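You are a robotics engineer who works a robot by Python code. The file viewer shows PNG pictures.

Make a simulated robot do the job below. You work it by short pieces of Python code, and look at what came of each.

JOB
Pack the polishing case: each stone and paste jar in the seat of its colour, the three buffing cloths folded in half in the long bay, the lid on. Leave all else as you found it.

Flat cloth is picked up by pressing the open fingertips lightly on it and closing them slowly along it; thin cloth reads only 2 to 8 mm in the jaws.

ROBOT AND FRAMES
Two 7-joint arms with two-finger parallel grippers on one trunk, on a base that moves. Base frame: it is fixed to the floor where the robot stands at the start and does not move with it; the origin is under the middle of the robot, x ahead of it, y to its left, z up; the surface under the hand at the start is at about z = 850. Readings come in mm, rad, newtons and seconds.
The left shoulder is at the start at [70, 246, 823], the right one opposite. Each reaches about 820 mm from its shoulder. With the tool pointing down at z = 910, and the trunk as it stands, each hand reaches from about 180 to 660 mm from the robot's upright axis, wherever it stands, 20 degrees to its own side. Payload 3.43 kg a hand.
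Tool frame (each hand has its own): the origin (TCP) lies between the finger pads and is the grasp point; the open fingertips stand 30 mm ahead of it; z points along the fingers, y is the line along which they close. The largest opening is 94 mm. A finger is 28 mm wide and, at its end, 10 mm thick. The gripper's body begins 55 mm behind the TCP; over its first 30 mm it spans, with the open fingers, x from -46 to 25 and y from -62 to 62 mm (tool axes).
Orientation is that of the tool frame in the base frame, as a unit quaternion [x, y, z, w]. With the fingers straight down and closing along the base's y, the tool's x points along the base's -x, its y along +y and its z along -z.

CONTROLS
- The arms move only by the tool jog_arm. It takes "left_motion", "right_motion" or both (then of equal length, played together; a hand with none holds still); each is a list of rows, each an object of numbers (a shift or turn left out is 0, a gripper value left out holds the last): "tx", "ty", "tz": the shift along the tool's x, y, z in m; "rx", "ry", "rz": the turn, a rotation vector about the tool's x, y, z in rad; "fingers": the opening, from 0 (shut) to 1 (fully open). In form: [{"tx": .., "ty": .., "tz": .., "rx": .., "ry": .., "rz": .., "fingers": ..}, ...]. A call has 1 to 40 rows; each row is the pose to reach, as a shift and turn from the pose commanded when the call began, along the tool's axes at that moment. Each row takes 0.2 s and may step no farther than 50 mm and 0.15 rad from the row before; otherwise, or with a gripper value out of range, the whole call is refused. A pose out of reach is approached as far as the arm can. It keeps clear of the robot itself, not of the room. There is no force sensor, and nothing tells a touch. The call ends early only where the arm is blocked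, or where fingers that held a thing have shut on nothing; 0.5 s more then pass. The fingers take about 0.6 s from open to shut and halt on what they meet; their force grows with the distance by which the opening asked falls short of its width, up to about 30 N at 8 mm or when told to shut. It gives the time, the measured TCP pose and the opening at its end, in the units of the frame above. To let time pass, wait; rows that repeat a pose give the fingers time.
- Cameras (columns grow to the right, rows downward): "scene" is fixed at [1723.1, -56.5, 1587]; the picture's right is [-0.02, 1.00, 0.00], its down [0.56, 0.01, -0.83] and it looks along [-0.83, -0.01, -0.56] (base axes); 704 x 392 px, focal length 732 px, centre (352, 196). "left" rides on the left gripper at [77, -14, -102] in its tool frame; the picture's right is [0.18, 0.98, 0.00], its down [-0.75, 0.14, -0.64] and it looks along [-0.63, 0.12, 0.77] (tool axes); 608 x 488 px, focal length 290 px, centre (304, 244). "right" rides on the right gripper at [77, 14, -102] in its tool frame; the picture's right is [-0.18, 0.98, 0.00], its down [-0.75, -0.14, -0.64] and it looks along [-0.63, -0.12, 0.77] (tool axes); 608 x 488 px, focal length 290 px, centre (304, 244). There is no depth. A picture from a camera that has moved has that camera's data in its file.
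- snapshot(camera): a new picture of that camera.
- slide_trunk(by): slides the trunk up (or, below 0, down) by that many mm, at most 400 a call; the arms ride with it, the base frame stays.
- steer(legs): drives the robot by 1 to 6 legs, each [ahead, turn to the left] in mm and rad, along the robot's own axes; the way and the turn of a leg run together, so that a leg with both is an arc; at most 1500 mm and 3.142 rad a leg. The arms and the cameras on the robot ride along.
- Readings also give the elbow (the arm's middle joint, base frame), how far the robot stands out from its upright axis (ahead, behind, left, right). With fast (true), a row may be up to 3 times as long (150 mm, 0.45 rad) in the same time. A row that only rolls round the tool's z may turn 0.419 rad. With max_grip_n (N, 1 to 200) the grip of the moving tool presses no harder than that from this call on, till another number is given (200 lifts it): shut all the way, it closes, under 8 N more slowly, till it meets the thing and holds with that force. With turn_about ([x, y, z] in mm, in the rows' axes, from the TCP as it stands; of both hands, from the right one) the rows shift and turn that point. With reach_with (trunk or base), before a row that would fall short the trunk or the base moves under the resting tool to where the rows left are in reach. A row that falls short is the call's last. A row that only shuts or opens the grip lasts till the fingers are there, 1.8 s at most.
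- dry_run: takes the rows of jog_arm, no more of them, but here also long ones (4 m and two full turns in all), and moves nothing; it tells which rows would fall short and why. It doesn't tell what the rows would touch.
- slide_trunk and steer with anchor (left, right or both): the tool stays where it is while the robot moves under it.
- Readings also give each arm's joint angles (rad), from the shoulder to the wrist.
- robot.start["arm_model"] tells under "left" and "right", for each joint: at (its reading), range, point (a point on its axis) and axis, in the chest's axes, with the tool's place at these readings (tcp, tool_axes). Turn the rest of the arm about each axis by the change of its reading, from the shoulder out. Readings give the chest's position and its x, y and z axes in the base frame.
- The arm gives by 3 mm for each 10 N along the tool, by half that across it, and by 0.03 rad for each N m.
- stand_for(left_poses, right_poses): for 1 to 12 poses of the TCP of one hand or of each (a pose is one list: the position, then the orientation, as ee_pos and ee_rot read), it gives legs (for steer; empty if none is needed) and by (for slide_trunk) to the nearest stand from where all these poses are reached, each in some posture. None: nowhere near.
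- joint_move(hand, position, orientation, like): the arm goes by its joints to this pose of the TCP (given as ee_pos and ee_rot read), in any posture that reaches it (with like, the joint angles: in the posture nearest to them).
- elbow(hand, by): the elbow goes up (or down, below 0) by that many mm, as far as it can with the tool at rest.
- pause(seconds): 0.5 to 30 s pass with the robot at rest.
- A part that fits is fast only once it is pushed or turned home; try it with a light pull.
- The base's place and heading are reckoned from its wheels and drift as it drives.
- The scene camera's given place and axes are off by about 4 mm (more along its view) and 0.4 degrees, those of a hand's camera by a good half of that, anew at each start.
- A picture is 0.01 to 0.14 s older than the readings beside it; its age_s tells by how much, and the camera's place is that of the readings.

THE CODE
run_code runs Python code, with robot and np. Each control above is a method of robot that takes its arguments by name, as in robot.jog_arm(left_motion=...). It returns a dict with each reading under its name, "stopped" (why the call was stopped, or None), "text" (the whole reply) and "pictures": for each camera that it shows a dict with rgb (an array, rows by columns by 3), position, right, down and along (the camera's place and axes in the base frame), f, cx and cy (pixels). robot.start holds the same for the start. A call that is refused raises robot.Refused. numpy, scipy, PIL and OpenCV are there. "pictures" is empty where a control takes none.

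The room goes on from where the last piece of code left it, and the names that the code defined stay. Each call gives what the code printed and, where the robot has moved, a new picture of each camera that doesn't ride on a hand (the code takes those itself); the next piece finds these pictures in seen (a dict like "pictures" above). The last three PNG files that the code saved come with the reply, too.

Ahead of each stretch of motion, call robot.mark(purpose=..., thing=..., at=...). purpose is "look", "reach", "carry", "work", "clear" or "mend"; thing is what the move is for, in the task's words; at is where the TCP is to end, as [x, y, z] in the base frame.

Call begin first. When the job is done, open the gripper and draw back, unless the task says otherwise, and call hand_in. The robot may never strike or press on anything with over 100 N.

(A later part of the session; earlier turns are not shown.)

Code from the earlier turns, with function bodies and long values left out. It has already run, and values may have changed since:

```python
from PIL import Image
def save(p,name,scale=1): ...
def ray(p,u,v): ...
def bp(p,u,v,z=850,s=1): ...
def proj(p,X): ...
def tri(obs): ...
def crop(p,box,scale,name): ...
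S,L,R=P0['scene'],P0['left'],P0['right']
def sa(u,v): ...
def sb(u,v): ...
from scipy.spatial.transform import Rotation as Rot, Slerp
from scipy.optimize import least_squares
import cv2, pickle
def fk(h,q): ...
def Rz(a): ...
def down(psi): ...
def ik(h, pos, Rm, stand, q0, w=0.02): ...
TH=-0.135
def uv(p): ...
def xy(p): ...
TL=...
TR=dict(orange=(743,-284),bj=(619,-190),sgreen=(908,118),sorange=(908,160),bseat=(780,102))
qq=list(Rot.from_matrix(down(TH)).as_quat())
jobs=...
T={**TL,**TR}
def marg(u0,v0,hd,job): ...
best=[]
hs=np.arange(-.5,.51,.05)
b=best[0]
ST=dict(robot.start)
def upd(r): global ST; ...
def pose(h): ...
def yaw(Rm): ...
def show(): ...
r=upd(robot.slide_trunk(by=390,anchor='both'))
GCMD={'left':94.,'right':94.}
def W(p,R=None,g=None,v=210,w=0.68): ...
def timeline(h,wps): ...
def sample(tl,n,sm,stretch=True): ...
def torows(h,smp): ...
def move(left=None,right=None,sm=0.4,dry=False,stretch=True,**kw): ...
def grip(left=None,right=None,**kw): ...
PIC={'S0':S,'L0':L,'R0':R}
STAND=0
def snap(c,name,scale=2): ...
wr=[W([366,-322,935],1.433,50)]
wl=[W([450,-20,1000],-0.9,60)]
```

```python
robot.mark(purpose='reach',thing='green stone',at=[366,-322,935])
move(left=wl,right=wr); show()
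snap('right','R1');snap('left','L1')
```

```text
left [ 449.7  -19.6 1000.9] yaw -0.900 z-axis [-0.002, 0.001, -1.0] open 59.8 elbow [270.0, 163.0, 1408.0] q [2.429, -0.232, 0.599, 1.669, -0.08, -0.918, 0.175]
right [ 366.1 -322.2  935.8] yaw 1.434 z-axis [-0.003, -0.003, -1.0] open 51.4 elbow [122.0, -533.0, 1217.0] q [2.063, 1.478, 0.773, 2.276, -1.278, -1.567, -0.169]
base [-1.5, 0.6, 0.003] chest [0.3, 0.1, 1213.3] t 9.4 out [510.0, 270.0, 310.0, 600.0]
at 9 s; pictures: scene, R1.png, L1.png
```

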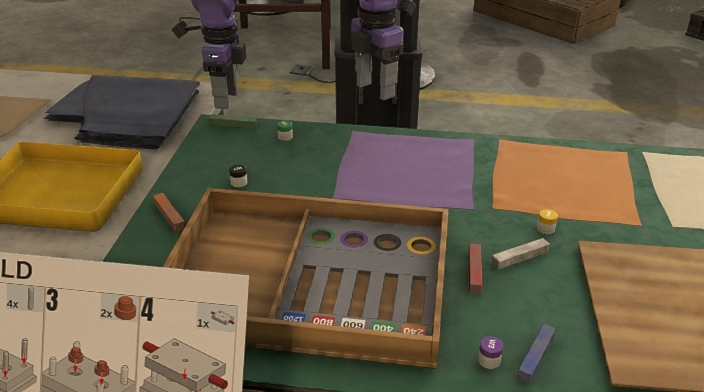

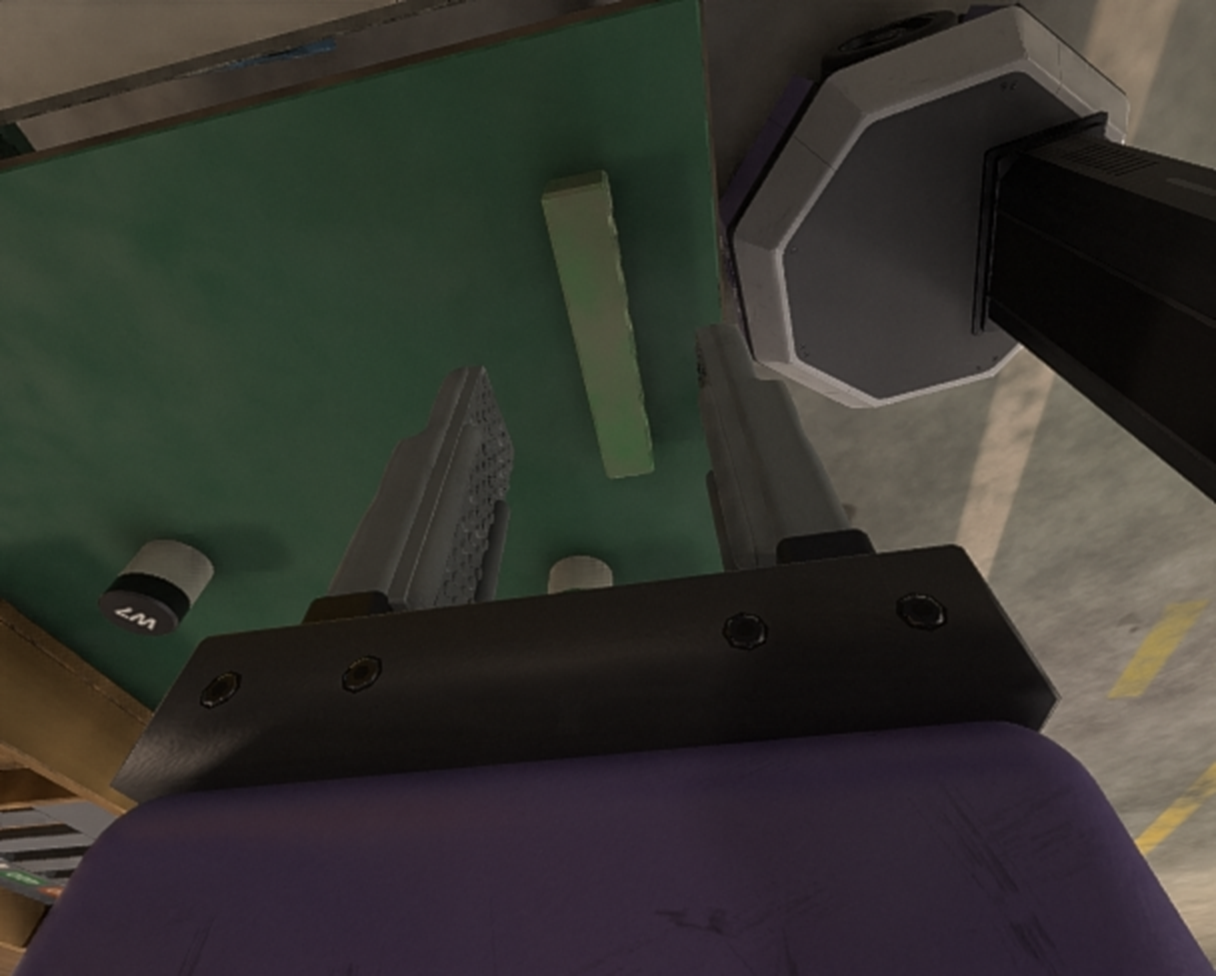

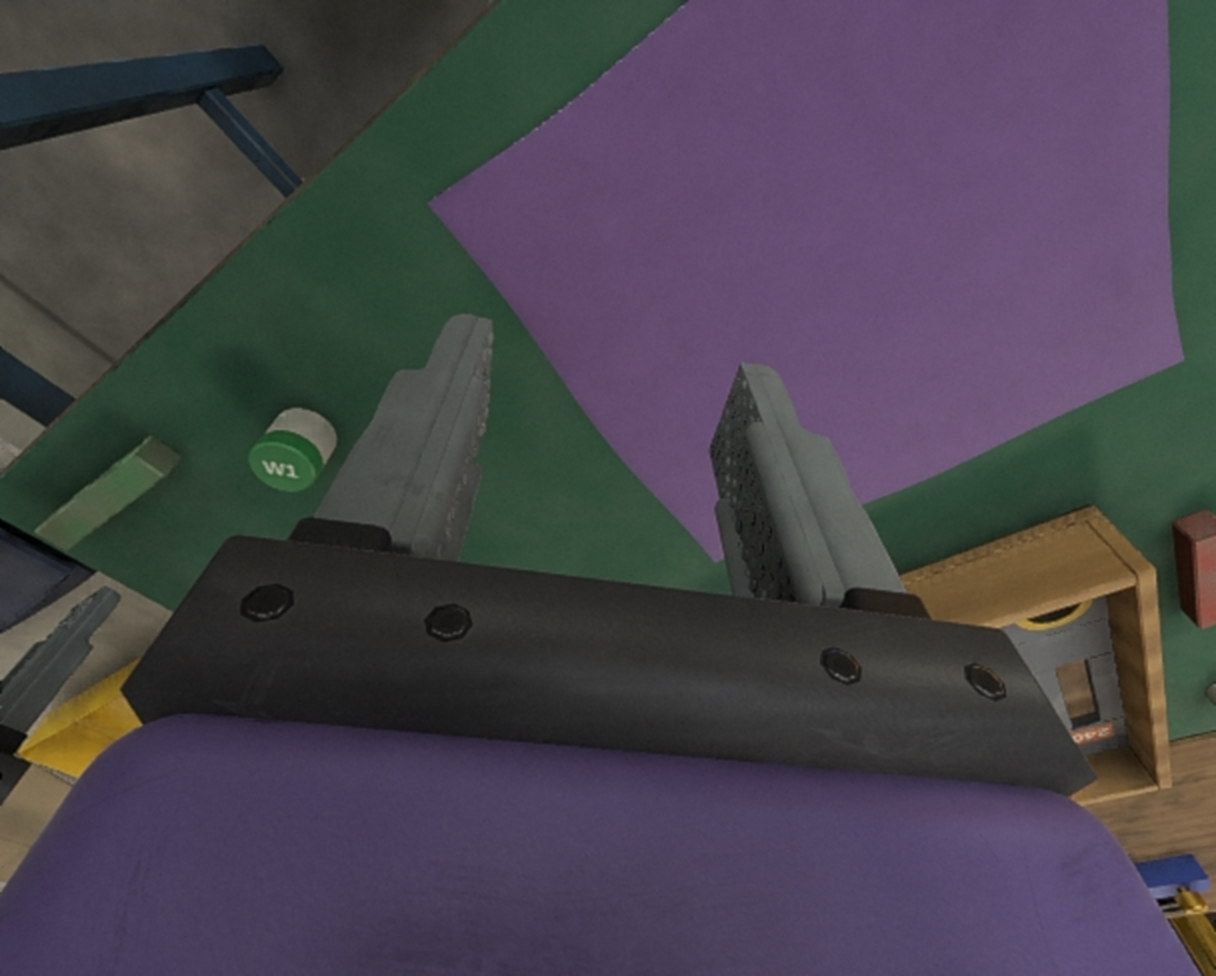

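```python
from PIL import ImageDraw
def zoom(items,name,half=30,sc=8,cols=3,over=None,gain=1.0):
    # items: (picname,u,v) centre in native px
    tiles=[]
    for it in items:
        k,u,v=it[:3]; u=int(round(u));v=int(round(v)); p=PIC[k]
        im=Image.fromarray(p['rgb']).crop((u-half,v-half,u+half,v+half))
        a=np.asarray(im).astype(float); a=np.clip(a*min(2.5,235/max(1,np.percentile(a,99.5)))*gain,0,255).astype(np.uint8)
        im=Image.fromarray(a).resize((2*half*sc,2*half*sc),Image.BICUBIC); d=ImageDraw.Draw(im)
        st=10 if half<=60 else 20
        for x in range((u-half)//st*st+st,u+half,st):
            X=(x-u+half)*sc; d.line([X,0,X,8],fill='yellow'); d.text((X+2,8),str(x),fill='yellow')
            for y in range((v-half)//st*st+st,v+half,st):
                Y=(y-v+half)*sc; d.line([X-2,Y,X+2,Y],fill='yellow');d.line([X,Y-2,X,Y+2],fill='yellow')
        for y in range((v-half)//st*st+st,v+half,st):
            Y=(y-v+half)*sc; d.line([0,Y,8,Y],fill='yellow'); d.text((10,Y-5),str(y),fill='yellow')
        d.text((im.width-40,im.height-14),k,fill='white')
        if over and k in over:
            for pl in over[k]:
                pl=(np.array(pl)-[u-half,v-half])*sc
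                if len(pl)==1: x,y=pl[0]; d.ellipse([x-3,y-3,x+3,y+3],outline='red')
                else: d.line([tuple(q) for q in pl],fill='red')
        tiles.append(im)
    w=tiles[0].width; cols=min(cols,len(tiles)); rows=(len(tiles)+cols-1)//cols
    M=Image.new('RGB',(cols*(w+4),rows*(w+4)))
    for i,t in enumerate(tiles): M.paste(t,((i%cols)*(w+4),(i//cols)*(w+4)))
    M.save(name)
zoom([('R1',288,100),('R1',315,230),('R1',78,295),('L1',147,225),('L1',70,235),('R0',358,143)],'a.png')
zoom([('R1',238,205),('R1',355,180),('R0',205,210),('R0',400,175),('L1',235,175),('L1',372,205)],'b.png')
```

```text
at 9 s; pictures: a.png, b.png
```

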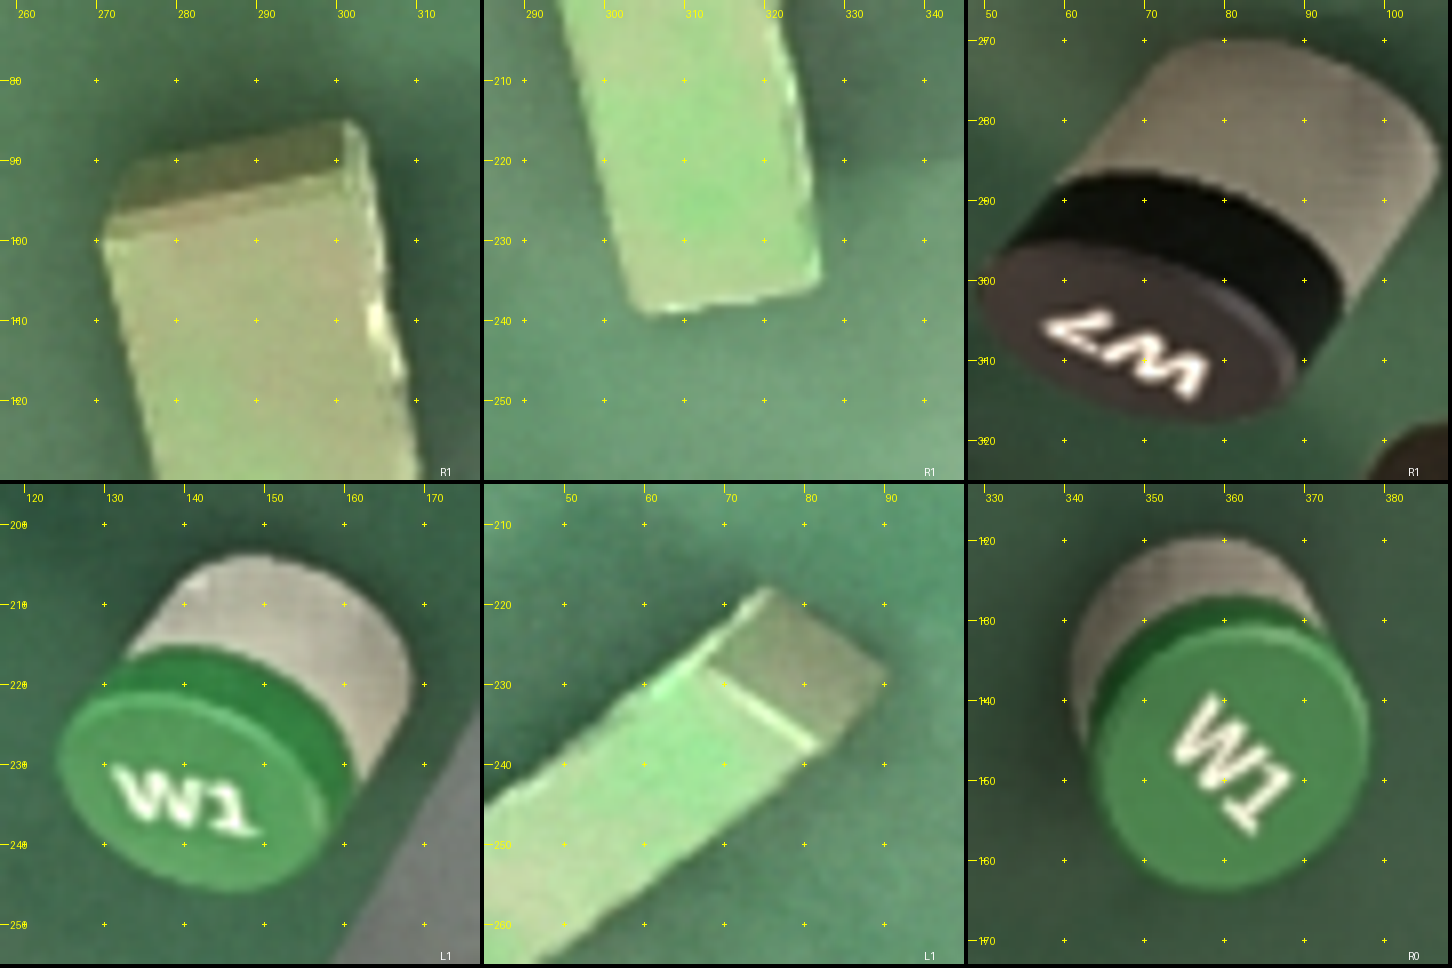

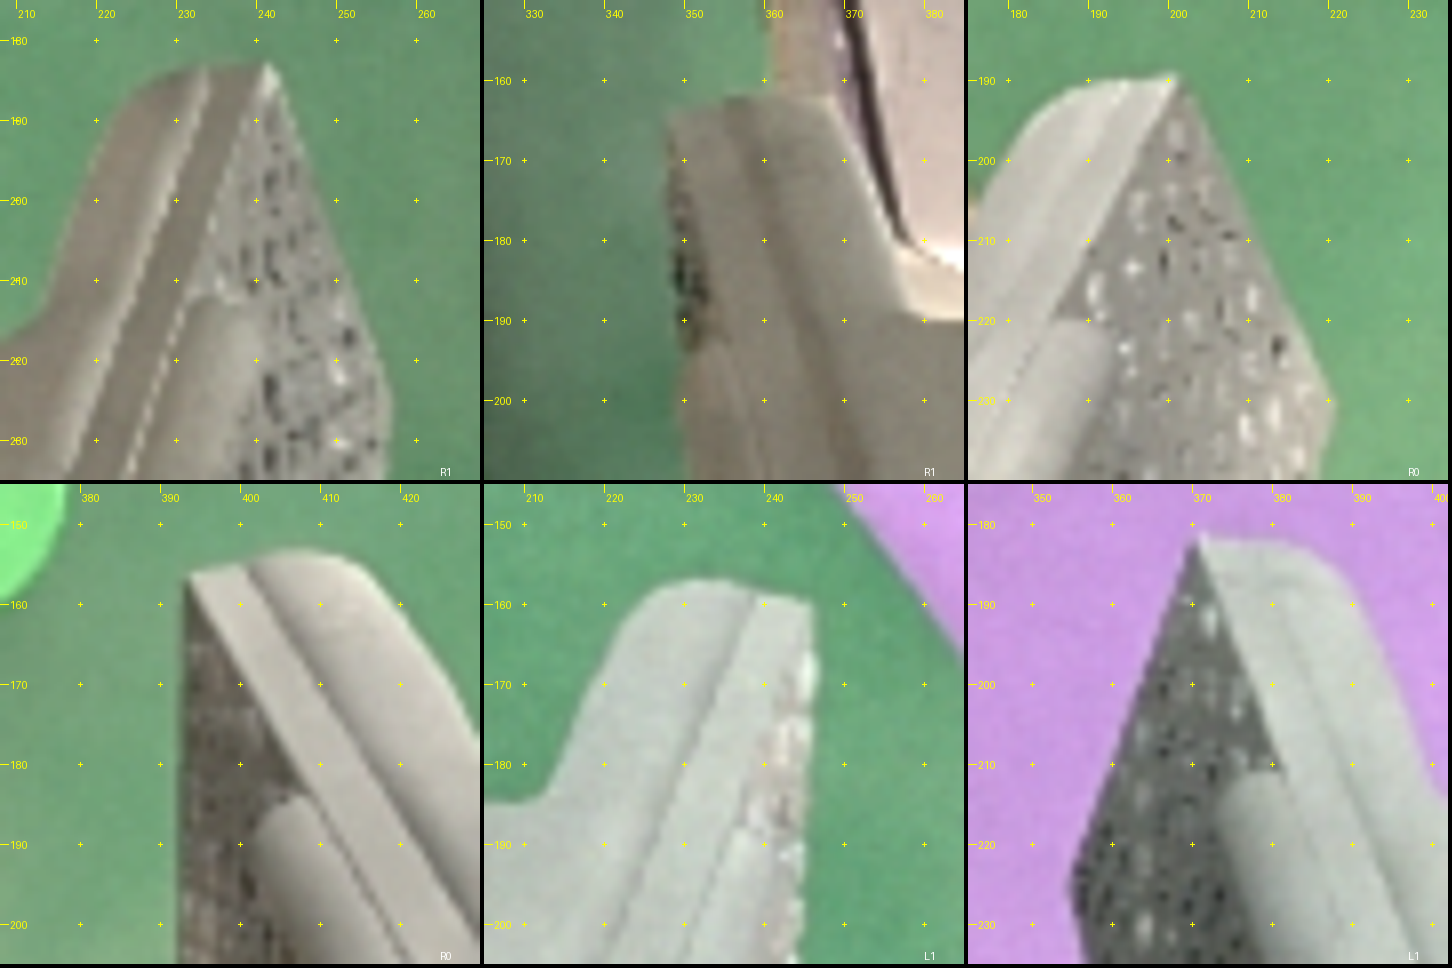

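```python
def camR(p):
    M=np.array([p['right'],p['down'],p['along']],float).T
    U,_,Vt=np.linalg.svd(M); return U@Vt
def mount(h):
    Rs=[];ts=[]
    for p in PIC.values():
        if p.get('cam')==h:
            tp,tR=p['tool']; Rs.append(tR.T@camR(p)); ts.append(tR.T@(p['position']-tp))
    return Rot.from_matrix(np.array(Rs)).mean().as_matrix(),np.mean(ts,0)
PIC['S0']['cam']='scene';PIC['S0']['stand']=0;PIC['L0']['open']=94.1;PIC['R0']['open']=94.1
for h in('left','right'): print(h,np.round(mount(h)[1],2).tolist(),np.round(mount(h)[0],4).tolist())
zoom([('L0',205,175),('L0',395,205),('R0',165,108),('R0',278,105),('R0',313,280),('R0',515,80),('L1',218,102),('L1',585,178),('L0',262,230),('L0',60,185),('L1',355,275),('R0',122,58)],'a.png',half=24,cols=4)
zoom([('S0',232,122),('S0',284,128),('S0',238,174),('S0',355,135),('S0',470,208),('S0',338,196),('S0',205,120),('S0',547,220),('L0',338,280),('S0',495,205),('L0',295,235),('L0',395,22)],'b.png',half=24,cols=4)
```

```text
left [76.69, -14.07, -102.85] [[0.1846, -0.7543, -0.6301], [0.9828, 0.1429, 0.1169], [0.0019, -0.6408, 0.7677]]
right [76.76, 13.5, -102.18] [[-0.1836, -0.7556, -0.6288], [0.983, -0.1408, -0.1178], [0.0005, -0.6398, 0.7686]]
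at 9 s; pictures: a.png, b.png
```

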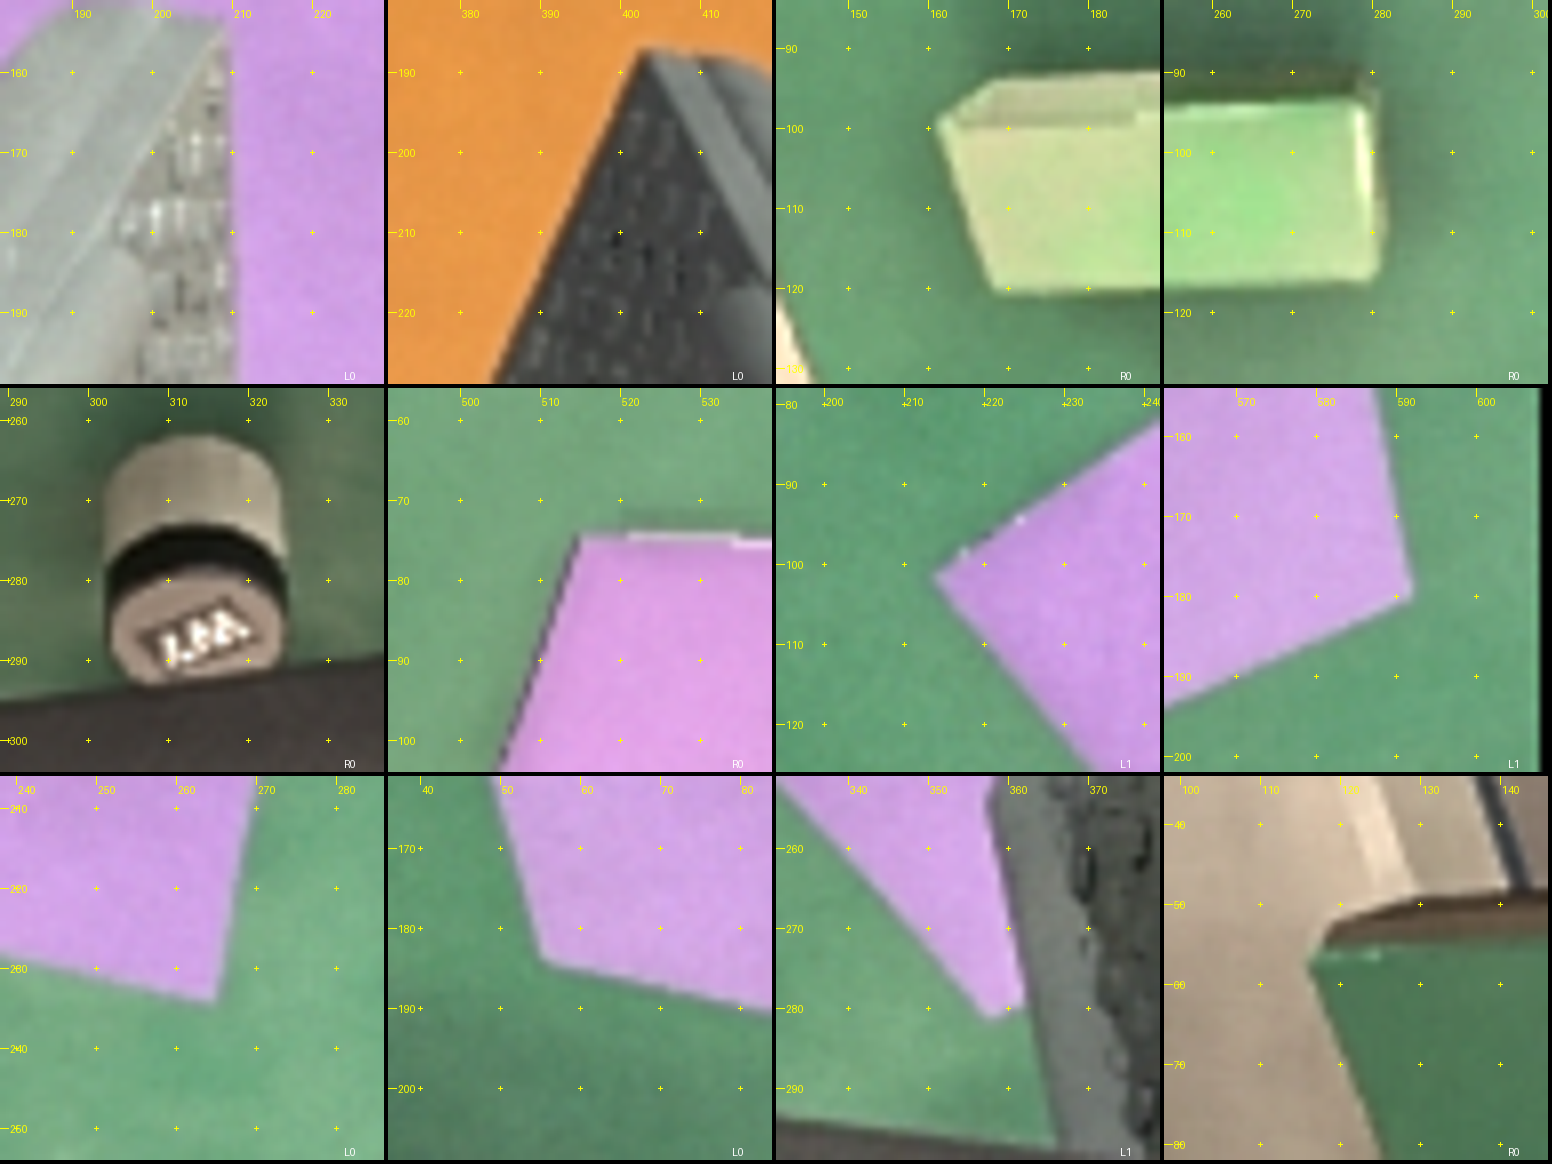

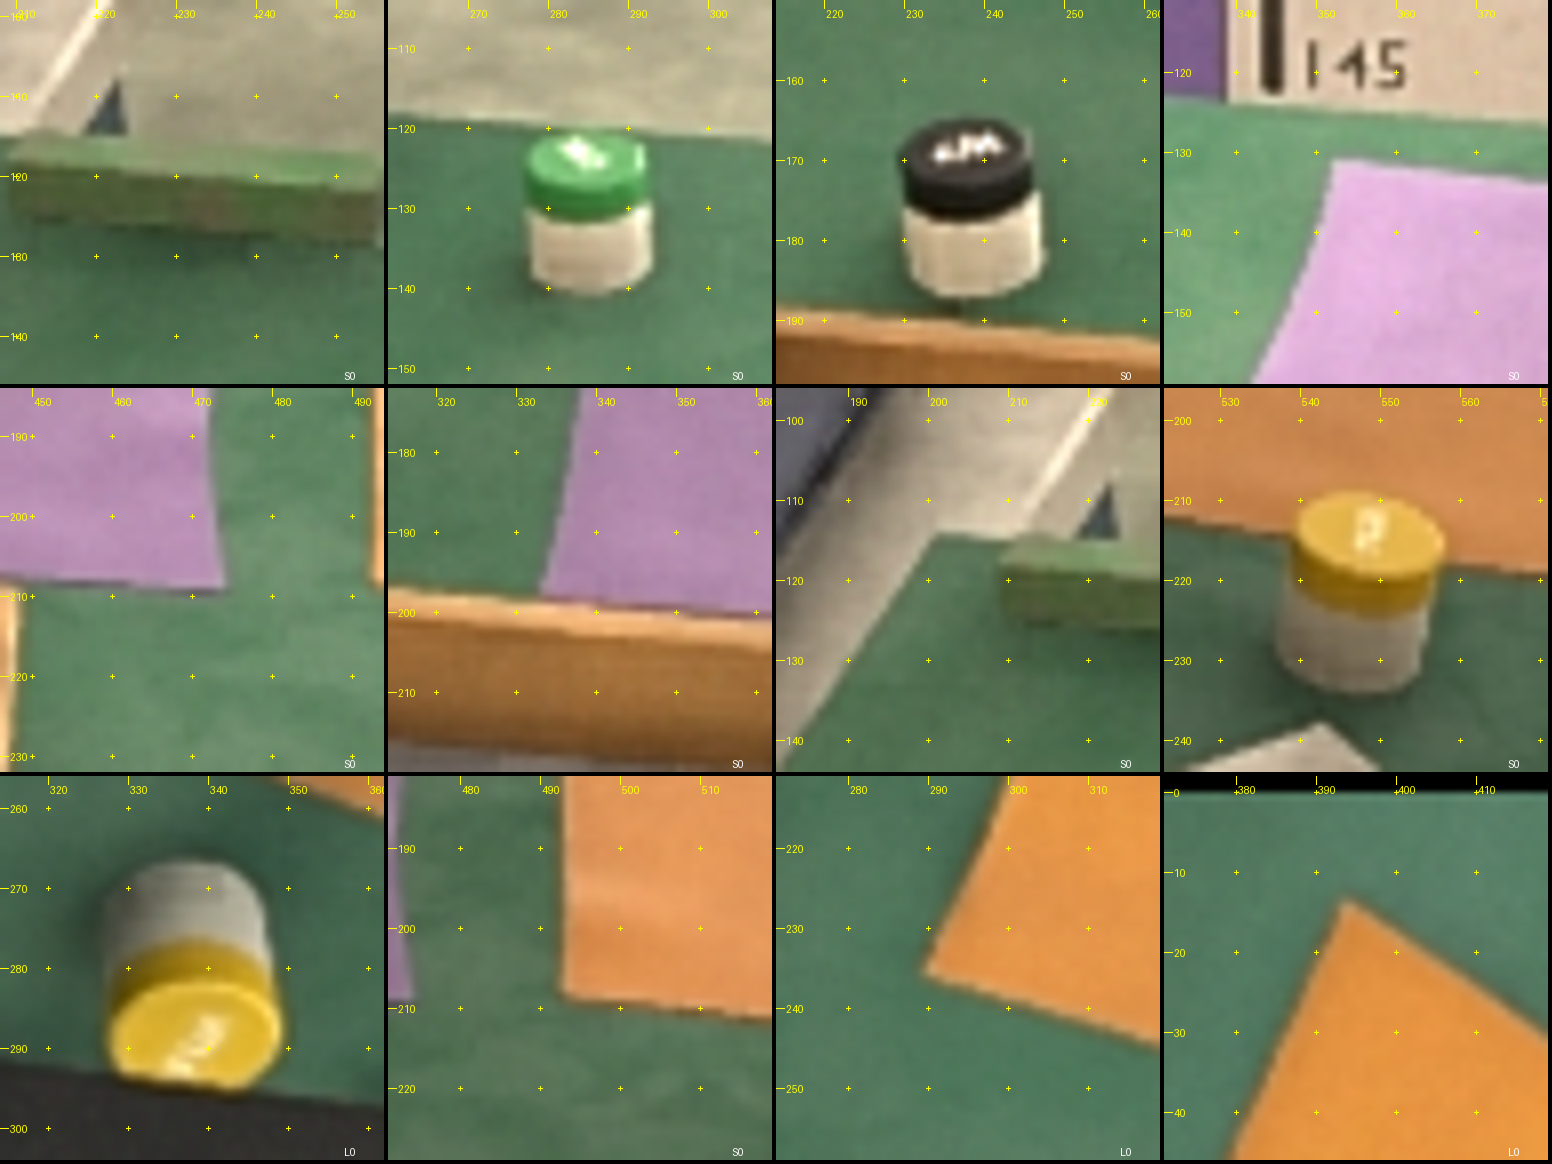

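```python
OBS=[]  # (pic,landmark,u,v,sigma)
def add(k,d,s=0.6):
    for n,(u,v) in d.items():
        OBS[:]=[o for o in OBS if not(o[0]==k and o[1]==n)]; OBS.append((k,n,u,v,s))
add('R0',{'F+-':(201,189),'F--':(221,230.5),'F++':(393.2,156.3),'st_gA':(161,99.3),'st_gB':(280,93.3),'st_gC':(281.2,116),'st_gD':(168,120.7),'jt_g':(360.7,146.8),'jt_b':(313.8,286.3),'cl_p1':(515,74.3),'tb_c':(116,57)})
add('R1',{'F+-':(241.7,182.7),'F--':(257.3,225),'F++':(347.8,163.8),'st_gA':(303.8,90.5),'st_gD':(270.6,98.5),'st_gB':(327.5,235.8),'st_gC':(303.7,240),'jt_b':(69.5,306.5)})
add('L0',{'F+-':(209.7,153),'F++':(402.6,186.7),'cl_p3':(265,234.3),'cl_p4':(55.2,184.3),'jt_y':(338.3,289),'cl_o4':(289.3,235.8),'cl_o1':(393.3,13.2)})
add('L1',{'F+-':(246,159.7),'F++':(370.3,181.2),'F-+':(354.3,224.5),'jt_g':(141,233.5),'st_gB':(67,227.7),'st_gC':(82.5,238.5),'cl_p1':(213.3,101.3),'cl_p3':(592.3,180),'cl_p4':(357.5,281.5)})
add('S0',{'jt_g':(284.6,123.8),'jt_b':(237.6,169),'cl_p1':(352,130.7),'cl_p3':(474.3,209.2),'tb_c':(200.5,114),'jt_y':(548.8,214.3),'cl_o4':(492.7,208.5)})
add('S0',{'cl_o1':(500,140)},1.0)
MOUNT={h:mount(h) for h in('left','right')}
CAL={}; LM={}; ZG={'tb':850.,'cl':852.,'jt':883.,'st':868.,'in':868.,'rim':900.}; SC={0:np.zeros(3)}; STORG={0:np.zeros(2)}; PE={}
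def truecam(k,cal=None,sc=None,pe=None):
    p=PIC[k]; c=(cal or CAL).get(p['cam'],np.zeros(6)); Rc=camR(p); o=np.array(p['position'],float)
    o=o+Rc@c[:3]; Rc=Rc@Rot.from_rotvec(c[3:]).as_matrix()
    e=(pe or {}).get(k)
    if e is not None: o=o+e[:3]; Rc=Rot.from_rotvec(e[3:]).as_matrix()@Rc
    if p['cam']!='scene':
        s=(sc or SC)[p['stand']]; org=np.r_[STORG[p['stand']],0]
        o=Rz(s[2])@(o-org)+org+np.r_[s[:2],0]; Rc=Rz(s[2])@Rc
    return o,Rc
def pix(p,o,Rc,X):
    d=(np.array(X,float)-o)@Rc; return np.stack([p['cx']+p['f']*d[...,0]/d[...,2],p['cy']+p['f']*d[...,1]/d[...,2]],-1)
def PJ(k,X): return pix(PIC[k],*truecam(k),X)
def BP(k,u,v,z):
    p=PIC[k];o,Rc=truecam(k); d=Rc@np.array([(u-p['cx'])/p['f'],(v-p['cy'])/p['f'],1]); return o+d*(z-o[2])/d[2]
def toolcam(h,cal=None):
    Rm,t=MOUNT[h]; c=(cal or CAL).get(h,np.zeros(6)); return t+Rm@c[:3],Rm@Rot.from_rotvec(c[3:]).as_matrix()
def BA(verbose=True,thr=1.0):
    names=sorted({o[1] for o in OBS if o[1][0]!='F'}); pics=sorted({o[0] for o in OBS if PIC[o[0]]['cam']!='scene'}); stands=[s for s in SC if s!=0]
    grp=sorted({n.split('_')[0] for n in names}&set(ZG))
    for n in names:
        if n not in LM:
            o=[o for o in OBS if o[1]==n][0]; LM[n]=BP(o[0],o[2],o[3],ZG.get(n.split('_')[0],870))
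    cams=['left','right','scene']
    x0=np.r_[np.concatenate([CAL.get(c,np.zeros(6)) for c in cams]),np.concatenate([LM[n] for n in names]),np.zeros(6*len(pics)),np.concatenate([SC[s] for s in stands]+[np.zeros(0)]),[ZG[g] for g in grp],14,30,0,0]
    def unpack(x):
        i=18; cal={c:x[6*j:6*j+6] for j,c in enumerate(cams)}
        lm={n:x[i+3*j:i+3*j+3] for j,n in enumerate(names)}; i+=3*len(names)
        pe={k:x[i+6*j:i+6*j+6] for j,k in enumerate(pics)}; i+=6*len(pics)
        sc={0:np.zeros(3),**{s:x[i+3*j:i+3*j+3] for j,s in enumerate(stands)}}; i+=3*len(stands)
        zg={g:x[i+j] for j,g in enumerate(grp)}
        return cal,lm,pe,sc,zg,x[-4:]
    def f(x,ret=False):
        cal,lm,pe,sc,zg,fg=unpack(x); C={k:truecam(k,cal,sc,pe) for k in {o[0] for o in OBS}}; TC={h:toolcam(h,cal) for h in cams[:2]}; r=[]
        for k,n,u,v,s in OBS:
            p=PIC[k]
            if n[0]=='F':
                op=p['open']+(fg[2] if p['cam']=='left' else fg[3])
                q=pix(p,*TC[p['cam']],[fg[0]*(1 if n[1]=='+' else -1),op/2*(1 if n[2]=='+' else -1),fg[1]])
            else: q=pix(p,*C[k],lm[n])
            r.append((q-[u,v])/s)
        if ret: return r
        for c in cams: r.append(cal[c]/([4,4,8,.007,.007,.007] if c=='scene' else [2,2,3,.0045,.0045,.0045]))
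        for k in pics: r.append(pe[k]/[.5,.5,.5,.0015,.0015,.0015])
        for s in stands: r.append(sc[s]/[30,30,.05])
        for n in names:
            g=n.split('_')[0]
            r.append([(lm[n][2]-zg[g])/(0.6 if g=='cl' else 0.2)] if g in zg else [(lm[n][2]-870)/200])
        r.append([(fg[0]-14)/.5,(fg[1]-30)/.3,fg[2]/.5,fg[3]/.5])
        return np.concatenate(r)
    s=least_squares(f,x0,x_scale='jac',loss='soft_l1',f_scale=2.0,max_nfev=30)
    cal,lm,pe,sc,zg,fg=unpack(s.x); CAL.update(cal);LM.update(lm);SC.update(sc);ZG.update(zg);PE.update(pe)
    if verbose:
        sd=np.sqrt(np.diag(np.linalg.pinv(s.jac.T@s.jac)))
        for j,c in enumerate(cams): print(c,np.round(cal[c][:3],2).tolist(),np.round(cal[c][3:],4).tolist(),'sd',np.round(sd[6*j:6*j+3],2).tolist())
        print('z',{g:round(float(z),2) for g,z in zg.items()},'fg',np.round(fg,2).tolist(),'cost',round(s.cost,1),'stands',{k:np.round(v,4).tolist() for k,v in sc.items()})
        print('big res',[(o[0],o[1],np.round(r*o[4],1).tolist()) for o,r in zip(OBS,f(s.x,True)) if np.abs(r*o[4]).max()>thr])
BA()
for n,X in LM.items(): print(n,X)
print('stone bottom',tri([(dict(PIC['L1'],position=truecam('L1')[0]),75.3,217.7),(PIC['R0'],280.5,89)]))
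```

```text
left [-0.22, 0.26, 3.74] [0.0023, -0.0024, 0.0039] sd [0.43, 0.57, 0.85]
right [2.76, -0.31, 1.79] [0.0004, 0.0044, 0.0013] sd [0.5, 0.55, 0.96]
scene [2.15, 1.14, 7.75] [-0.0016, 0.0063, 0.0015] sd [3.6, 3.45, 4.08]
z {'cl': 849.12, 'jt': 879.42, 'st': 866.76, 'tb': 848.17} fg [13.43, 29.95, 0.63, 0.93] cost 17.4 stands {0: [0.0, 0.0, 0.0]}
big res []
cl_o1 [420.3 233.7 849. ]
cl_o4 [666.7 183.5 849.2]
cl_p1 [389.8 -64.9 849.1]
cl_p3 [670.1 150.9 849.3]
cl_p4 [640.3 -97.8 849.1]
jt_b [ 590.  -270.5  879.4]
jt_g [ 417.  -200.9  879.4]
jt_y [725.5 264.  879.4]
st_gA [ 350.9 -361.6  866.8]
st_gB [ 365.  -263.   866.7]
st_gC [ 382.4 -265.7  866.8]
st_gD [ 368.6 -363.7  866.8]
tb_c [ 317.7 -391.6  848.2]
stone bottom (array([ 365.4, -268. ,  847.7]), [0.9, 0.9])
at 9 s; pictures: none, as the robot has not moved
```

```python
robot.mark(purpose='reach',thing='green stone',at=[366.7,-313.5,888])
move(right=[W([366.7,-313.5,905],1.431,38,v=120),W([366.7,-313.5,888],1.431,34,v=70)])
show()
grip(right=0,max_grip_n=25); show()
snap('right','R2')
```

```text
left [ 449.6  -20.1 1000.9] yaw -0.898 z-axis [-0.002, 0.001, -1.0] open 59.8 elbow [270.0, 163.0, 1408.0] q [2.428, -0.234, 0.599, 1.667, -0.08, -0.918, 0.176]
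right [ 366.8 -313.3  888.1] yaw 1.431 z-axis [-0.003, -0.003, -1.0] open 34.9 elbow [149.0, -526.0, 1217.0] q [1.888, 1.377, 0.789, 2.22, -1.428, -1.381, -0.169]
base [-1.5, 0.6, 0.003] chest [-0.0, -0.3, 1213.4] t 10.8 out [510.0, 270.0, 310.0, 600.0]
left [ 449.6  -20.1 1000.8] yaw -0.898 z-axis [-0.002, 0.001, -1.0] open 59.8 elbow [270.0, 163.0, 1407.0] q [2.428, -0.234, 0.599, 1.667, -0.08, -0.918, 0.176]
right [ 366.4 -313.5  888.1] yaw 1.431 z-axis [0.003, -0.003, -1.0] open 17.2 elbow [147.0, -527.0, 1217.0] q [1.888, 1.384, 0.789, 2.225, -1.436, -1.377, -0.169]
base [-1.5, 0.6, 0.003] chest [-0.0, -0.2, 1213.4] t 11.9 out [510.0, 270.0, 310.0, 600.0]
at 12 s; pictures: scene, R2.png
```

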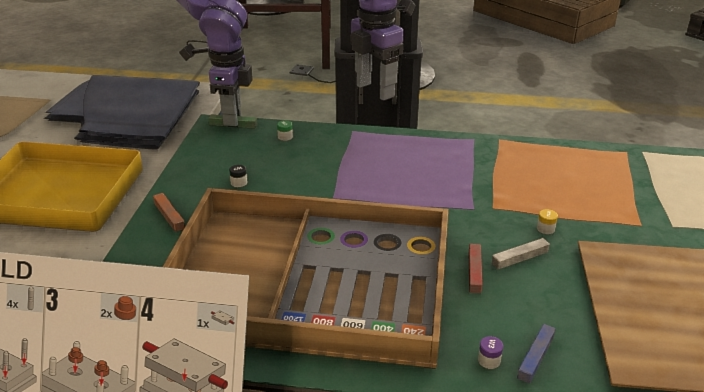

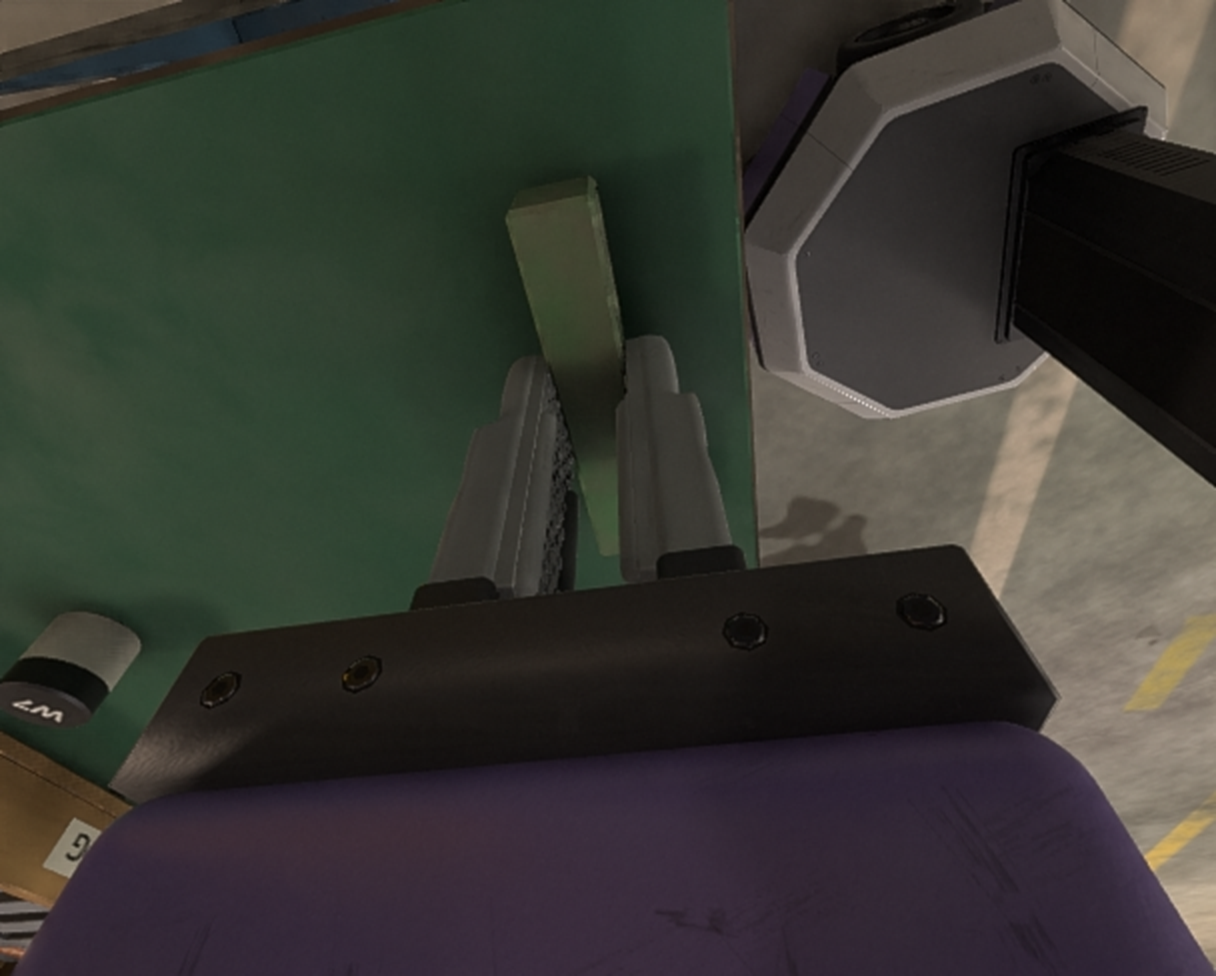

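```python
HELD={}
robot.mark(purpose='reach',thing='green paste jar',at=[417,-201,930])
wr=[W([366.7,-316,925],1.431,v=150),W([420,-400,965],0.8),W([500,-420,975],0.1)]
wl=[W([445,-50,990],-0.95,58,v=40),W([417,-190,950],-1.3,50,v=130),W([417,-200.9,930],-1.3,48,v=80)]
move(left=wl,right=wr,dry=True)
move(left=wl,right=wr); show()
snap('left','L2');snap('right','R3')
```

```text
DRY 14 every row is in reach
left [ 416.8 -201.2  929.4] yaw -1.303 z-axis [0.002, -0.001, -1.0] open 47.9 elbow [329.0, 115.0, 1195.0] q [1.529, -0.37, 1.304, 1.028, -1.004, -1.592, 0.562]
right [ 500.6 -420.4  974.2] yaw 0.098 z-axis [-0.002, 0.006, -1.0] open 17.2 elbow [189.0, -509.0, 1253.0] q [2.047, 1.208, 0.852, 1.655, -0.969, -1.538, 0.717]
base [-1.5, 0.6, 0.003] chest [0.4, -0.4, 1213.3] t 15.9 out [560.0, 270.0, 320.0, 580.0]
at 16 s; pictures: scene, L2.png, R3.png
```

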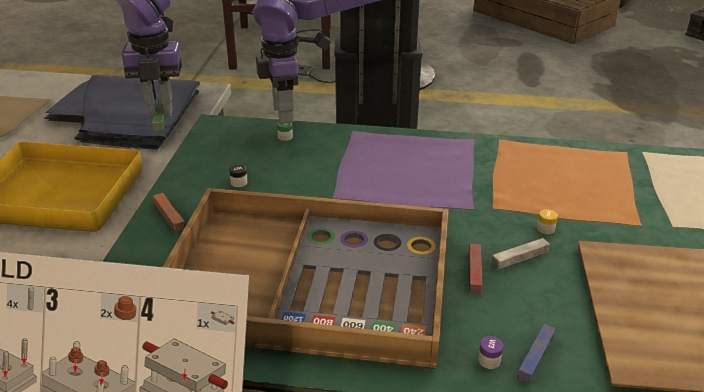

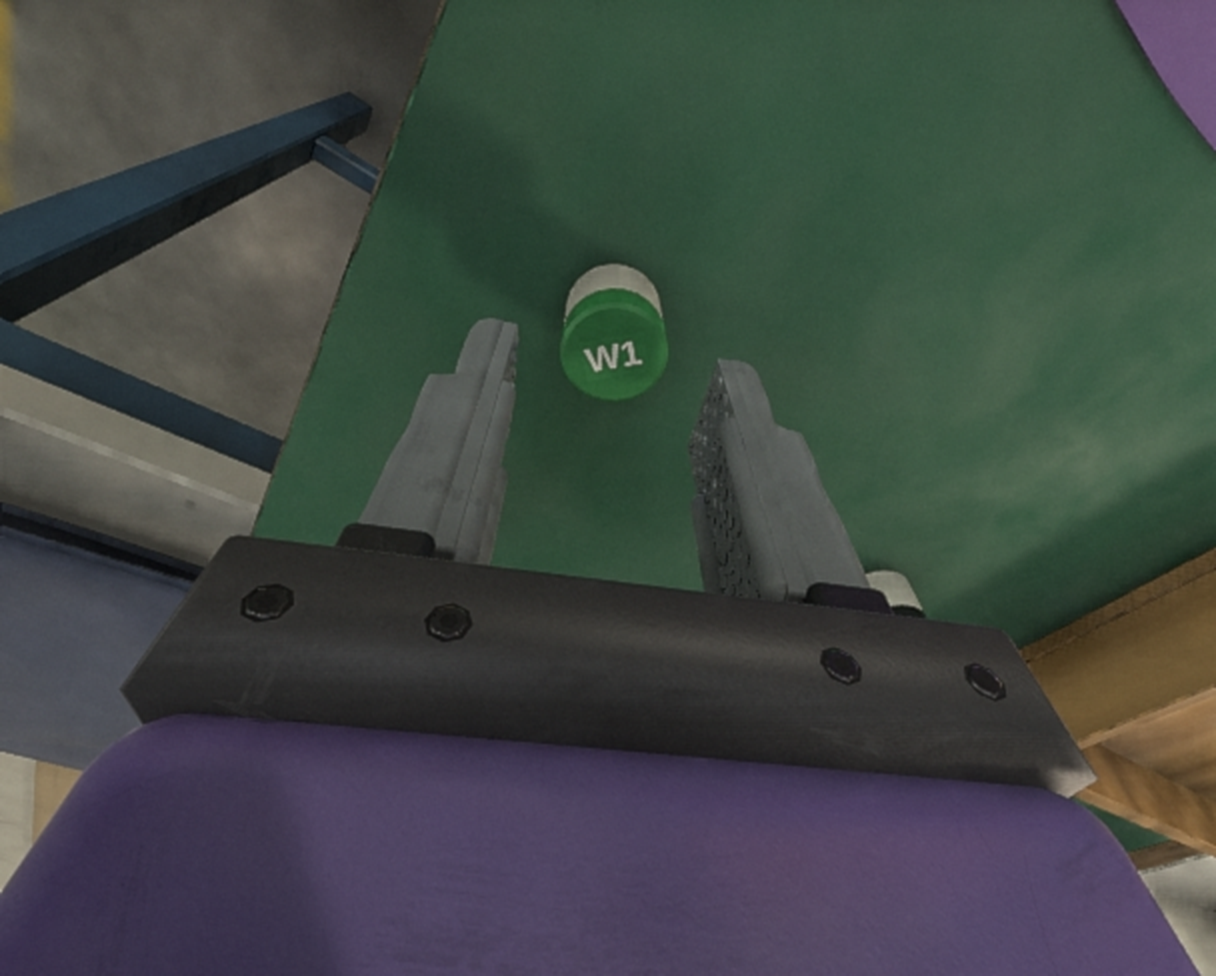

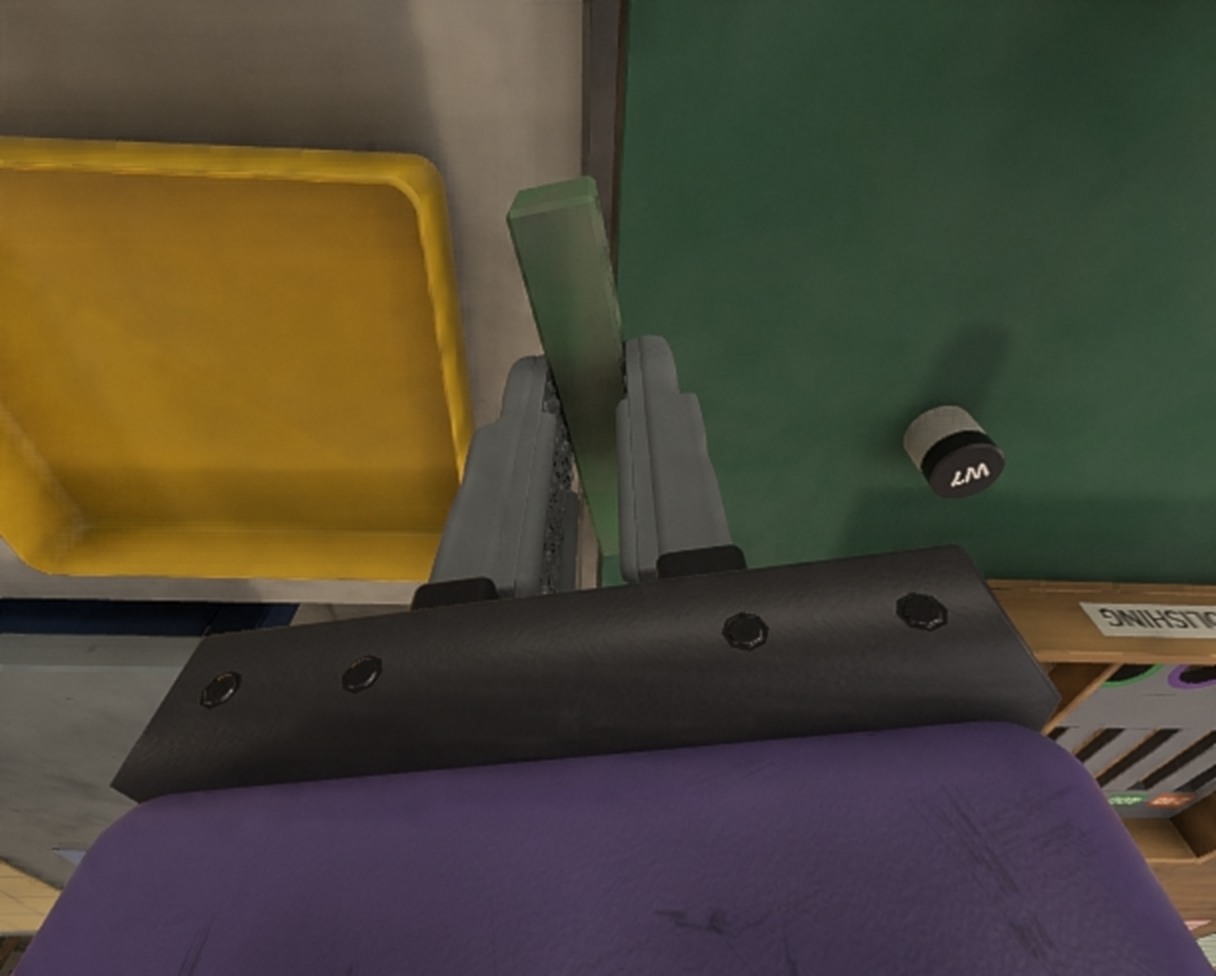

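```python
from scipy.ndimage import map_coordinates, gaussian_filter
from scipy.spatial import ConvexHull
def feat(k):
    p=PIC[k]
    if 'ft' not in p:
        a=np.sqrt(p['rgb'].astype(float)+4); p['ft']=[gaussian_filter(a[...,c],0.5) for c in range(3)]
    return p['ft']
def edges(k,pts,nrm,w):
    s=np.arange(-w,w+.01,.25); Q=pts[:,None,:]+nrm[:,None,:]*s[None,:,None]; tg=np.stack([-nrm[:,1],nrm[:,0]],1); g=0
    for ch in feat(k):
        pr=sum(map_coordinates(ch,[Q[...,1]+t*tg[:,None,1]-.5,Q[...,0]+t*tg[:,None,0]-.5],order=1,mode='nearest') for t in(-1,0,1))/3
        g=g+np.gradient(gaussian_filter(pr,(0,1.5)),axis=1)**2
    g=np.sqrt(g); j=np.argmax(g*(1-.3*(s/w)**2),1); ok=(j>0)&(j<len(s)-1)
    return pts+nrm*s[j][:,None],g[np.arange(len(j)),j]*4,ok
def hull(q): return q[ConvexHull(q).vertices]
def sdist(H,E):
    A=H;Bq=np.roll(H,-1,0);d=Bq-A;L=np.linalg.norm(d,axis=1);n=np.stack([d[:,1],-d[:,0]],1)/L[:,None]
    return np.max(np.einsum('eij,ij->ei',E[:,None,:]-A[None],n),1)
def hullpts(H,step=1.5):
    P=[];N=[];acc=0
    for a,b in zip(H,np.roll(H,-1,0)):
        L=np.linalg.norm(b-a)
        while acc<L: P.append(a+(b-a)*acc/L);N.append([(b-a)[1]/L,-(b-a)[0]/L]);acc+=step
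        acc-=L
    return np.array(P),np.array(N)
def fingermask(k):
    p=PIC[k]; m=np.zeros(p['rgb'].shape[:2],np.uint8)
    if p['cam']=='scene': return m
    o,Rc=toolcam(p['cam']); op=p['open']/2
    for sg in(1,-1):
        for (y0,y1,z0,z1) in((-.5,11,10,30.5),(-3,17,-55,14)):
            V=np.array([[x,sg*(op+y),z] for x in(-15,15) for y in(y0,y1) for z in(z0,z1)])
            cv2.fillConvexPoly(m,np.round(hull(pix(p,o,Rc,V))).astype(np.int32),1)
    poly=[[0,488],[0,400],[55,392],[100,315],[482,270],[532,345],[608,440],[608,488]] if p['cam']=='right' else [[0,488],[0,440],[58,345],[112,265],[505,312],[552,390],[608,470],[608,488]]
    cv2.fillPoly(m,[np.array(poly,np.int32)],1)
    return cv2.dilate(m,np.ones((3,3),np.uint8))
def fitsil(ks,model,x0,ws=(5,3,2,1.5),prj=None,gmin=0.25,prior=None):
    prj=prj or PJ; x=np.array(x0,float); ms={k:fingermask(k) for k in ks}
    for w in ws:
        Es={}
        for k in ks:
            P,N=hullpts(hull(prj(k,model(x)))); E,g,ok=edges(k,P,N,w); Hh,Ww=ms[k].shape
            ins=(E[:,0]>2)&(E[:,0]<Ww-3)&(E[:,1]>2)&(E[:,1]<Hh-3); ok&=ins&(g>gmin)
            ok[ok]&=ms[k][E[ok,1].astype(int),E[ok,0].astype(int)]==0; Es[k]=E[ok]
        f=lambda y:np.concatenate([sdist(hull(prj(k,model(y))),Es[k]) for k in ks]+([(y-np.array(x0))/prior] if prior is not None else []))
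        s=least_squares(f,x,loss='cauchy',f_scale=w/3,x_scale='jac'); x=s.x
    rr=f(x); print('fit',np.round(x,3).tolist(),'n',len(rr),'med|r|',round(float(np.median(abs(rr))),2))
    return x,{k:[np.r_[hull(prj(k,model(x))),hull(prj(k,model(x)))[:1]]] for k in ks}
an=np.linspace(0,2*np.pi,60,endpoint=False)
def jarpts(x,y,z0,H=31,r=15,rc=15.2):
    return np.concatenate([np.stack([x+rr*np.cos(an),y+rr*np.sin(an),np.full(60,z0+h)],1) for rr,h in((r-.6,0),(r,.6),(rc,H-10),(rc,H-.8),(rc-.8,H))])
def stonepts(x,y,a,z0,Ls=100,Ws=18,Hs=18,c=.6):
    V=np.array([[sx*(Ls/2-cx),sy*(Ws/2-cy),Hs/2+sz*(Hs/2-cz)] for sx in(1,-1) for sy in(1,-1) for sz in(1,-1) for cx,cy,cz in((0,c,c),(c,0,c),(c,c,0))])
    return V@Rz(a).T+[x,y,z0]
x,ov=fitsil(['L2','L1','R0'],lambda x:jarpts(x[0],x[1],x[2],x[3],x[4],x[5]),[417,-201,848.6,31,15,15.2])
x1,ov1=fitsil(['L2'],lambda y:jarpts(y[0],y[1],*x[2:]),x[:2])
x2,ov2=fitsil(['R0','R1','L1'],lambda x:stonepts(*x),[366.7,-313.5,1.431,848.7,100,18,18])
zoom([('L2',307,165),('L1',147,225),('R0',358,143)],'a.png',half=40,sc=6,over=ov)
```

```text
fit [418.052, -201.035, 849.83, 30.65, 15.033, 15.099] n 278 med|r| 0.23
fit [418.143, -201.045] n 131 med|r| 0.01
fit [366.144, -314.22, 1.43, 850.84, 97.781, 17.562, 18.689] n 541 med|r| 0.3
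at 16 s; pictures: a.png
```

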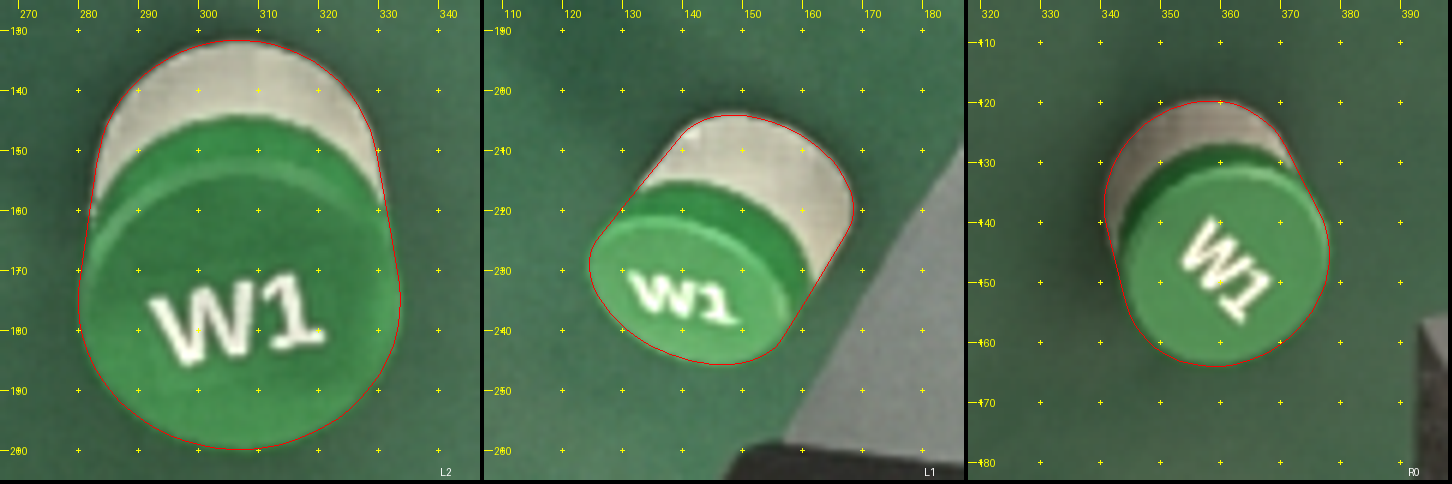

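```python
robot.mark(purpose='reach',thing='green paste jar',at=[418.1,-201,895])
move(left=[W([418.1,-201,895],-1.3,44,v=90)])
grip(left=0,max_grip_n=25); show()
snap('left','L3',0)
def TJ(k,X): return pix(PIC[k],*toolcam(PIC[k]['cam']),X)
FL=np.diag([1.,-1,-1])
# in-hand models (tool frame; bottom at tool z = zb)
def heldstone(x): return stonepts(0,0,0,0)@FL@Rot.from_rotvec([x[4],x[5],x[2]]).as_matrix().T+[x[0],x[1],x[3]]
def heldjar(x): return jarpts(0,0,0,30.5,15,15.1)@FL+[x[0],x[1],x[2]]
xs,ov=fitsil(['R3'],heldstone,[0,0,0,38.5,0,0],prj=TJ,prior=np.array([5,3,.05,1,.02,.02]))
xj,ov2=fitsil(['L3'],heldjar,[0,0,45],prj=TJ,prior=np.array([5,3,1]))
zoom([('R3',285,130),('R3',300,230),('L3',305,190)],'a.png',half=60,sc=4,over={**ov,**ov2})
```

```text
left [ 418.3 -200.9  895.4] yaw -1.303 z-axis [0.002, -0.001, -1.0] open 28.8 elbow [324.0, 108.0, 1178.0] q [1.47, -0.396, 1.246, 0.969, -1.042, -1.524, 0.511]
right [ 500.3 -420.8  974. ] yaw 0.098 z-axis [-0.002, 0.006, -1.0] open 17.2 elbow [189.0, -509.0, 1253.0] q [2.046, 1.208, 0.852, 1.655, -0.969, -1.538, 0.716]
base [-1.5, 0.6, 0.003] chest [0.3, -0.5, 1213.3] t 18.0 out [560.0, 270.0, 320.0, 580.0]
fit [-1.99, -0.321, -0.0, 39.965, -0.001, 0.002] n 156 med|r| 0.03
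fit [-0.077, 0.077, 45.031] n 79 med|r| 0.01
at 18 s; pictures: scene, a.png
```

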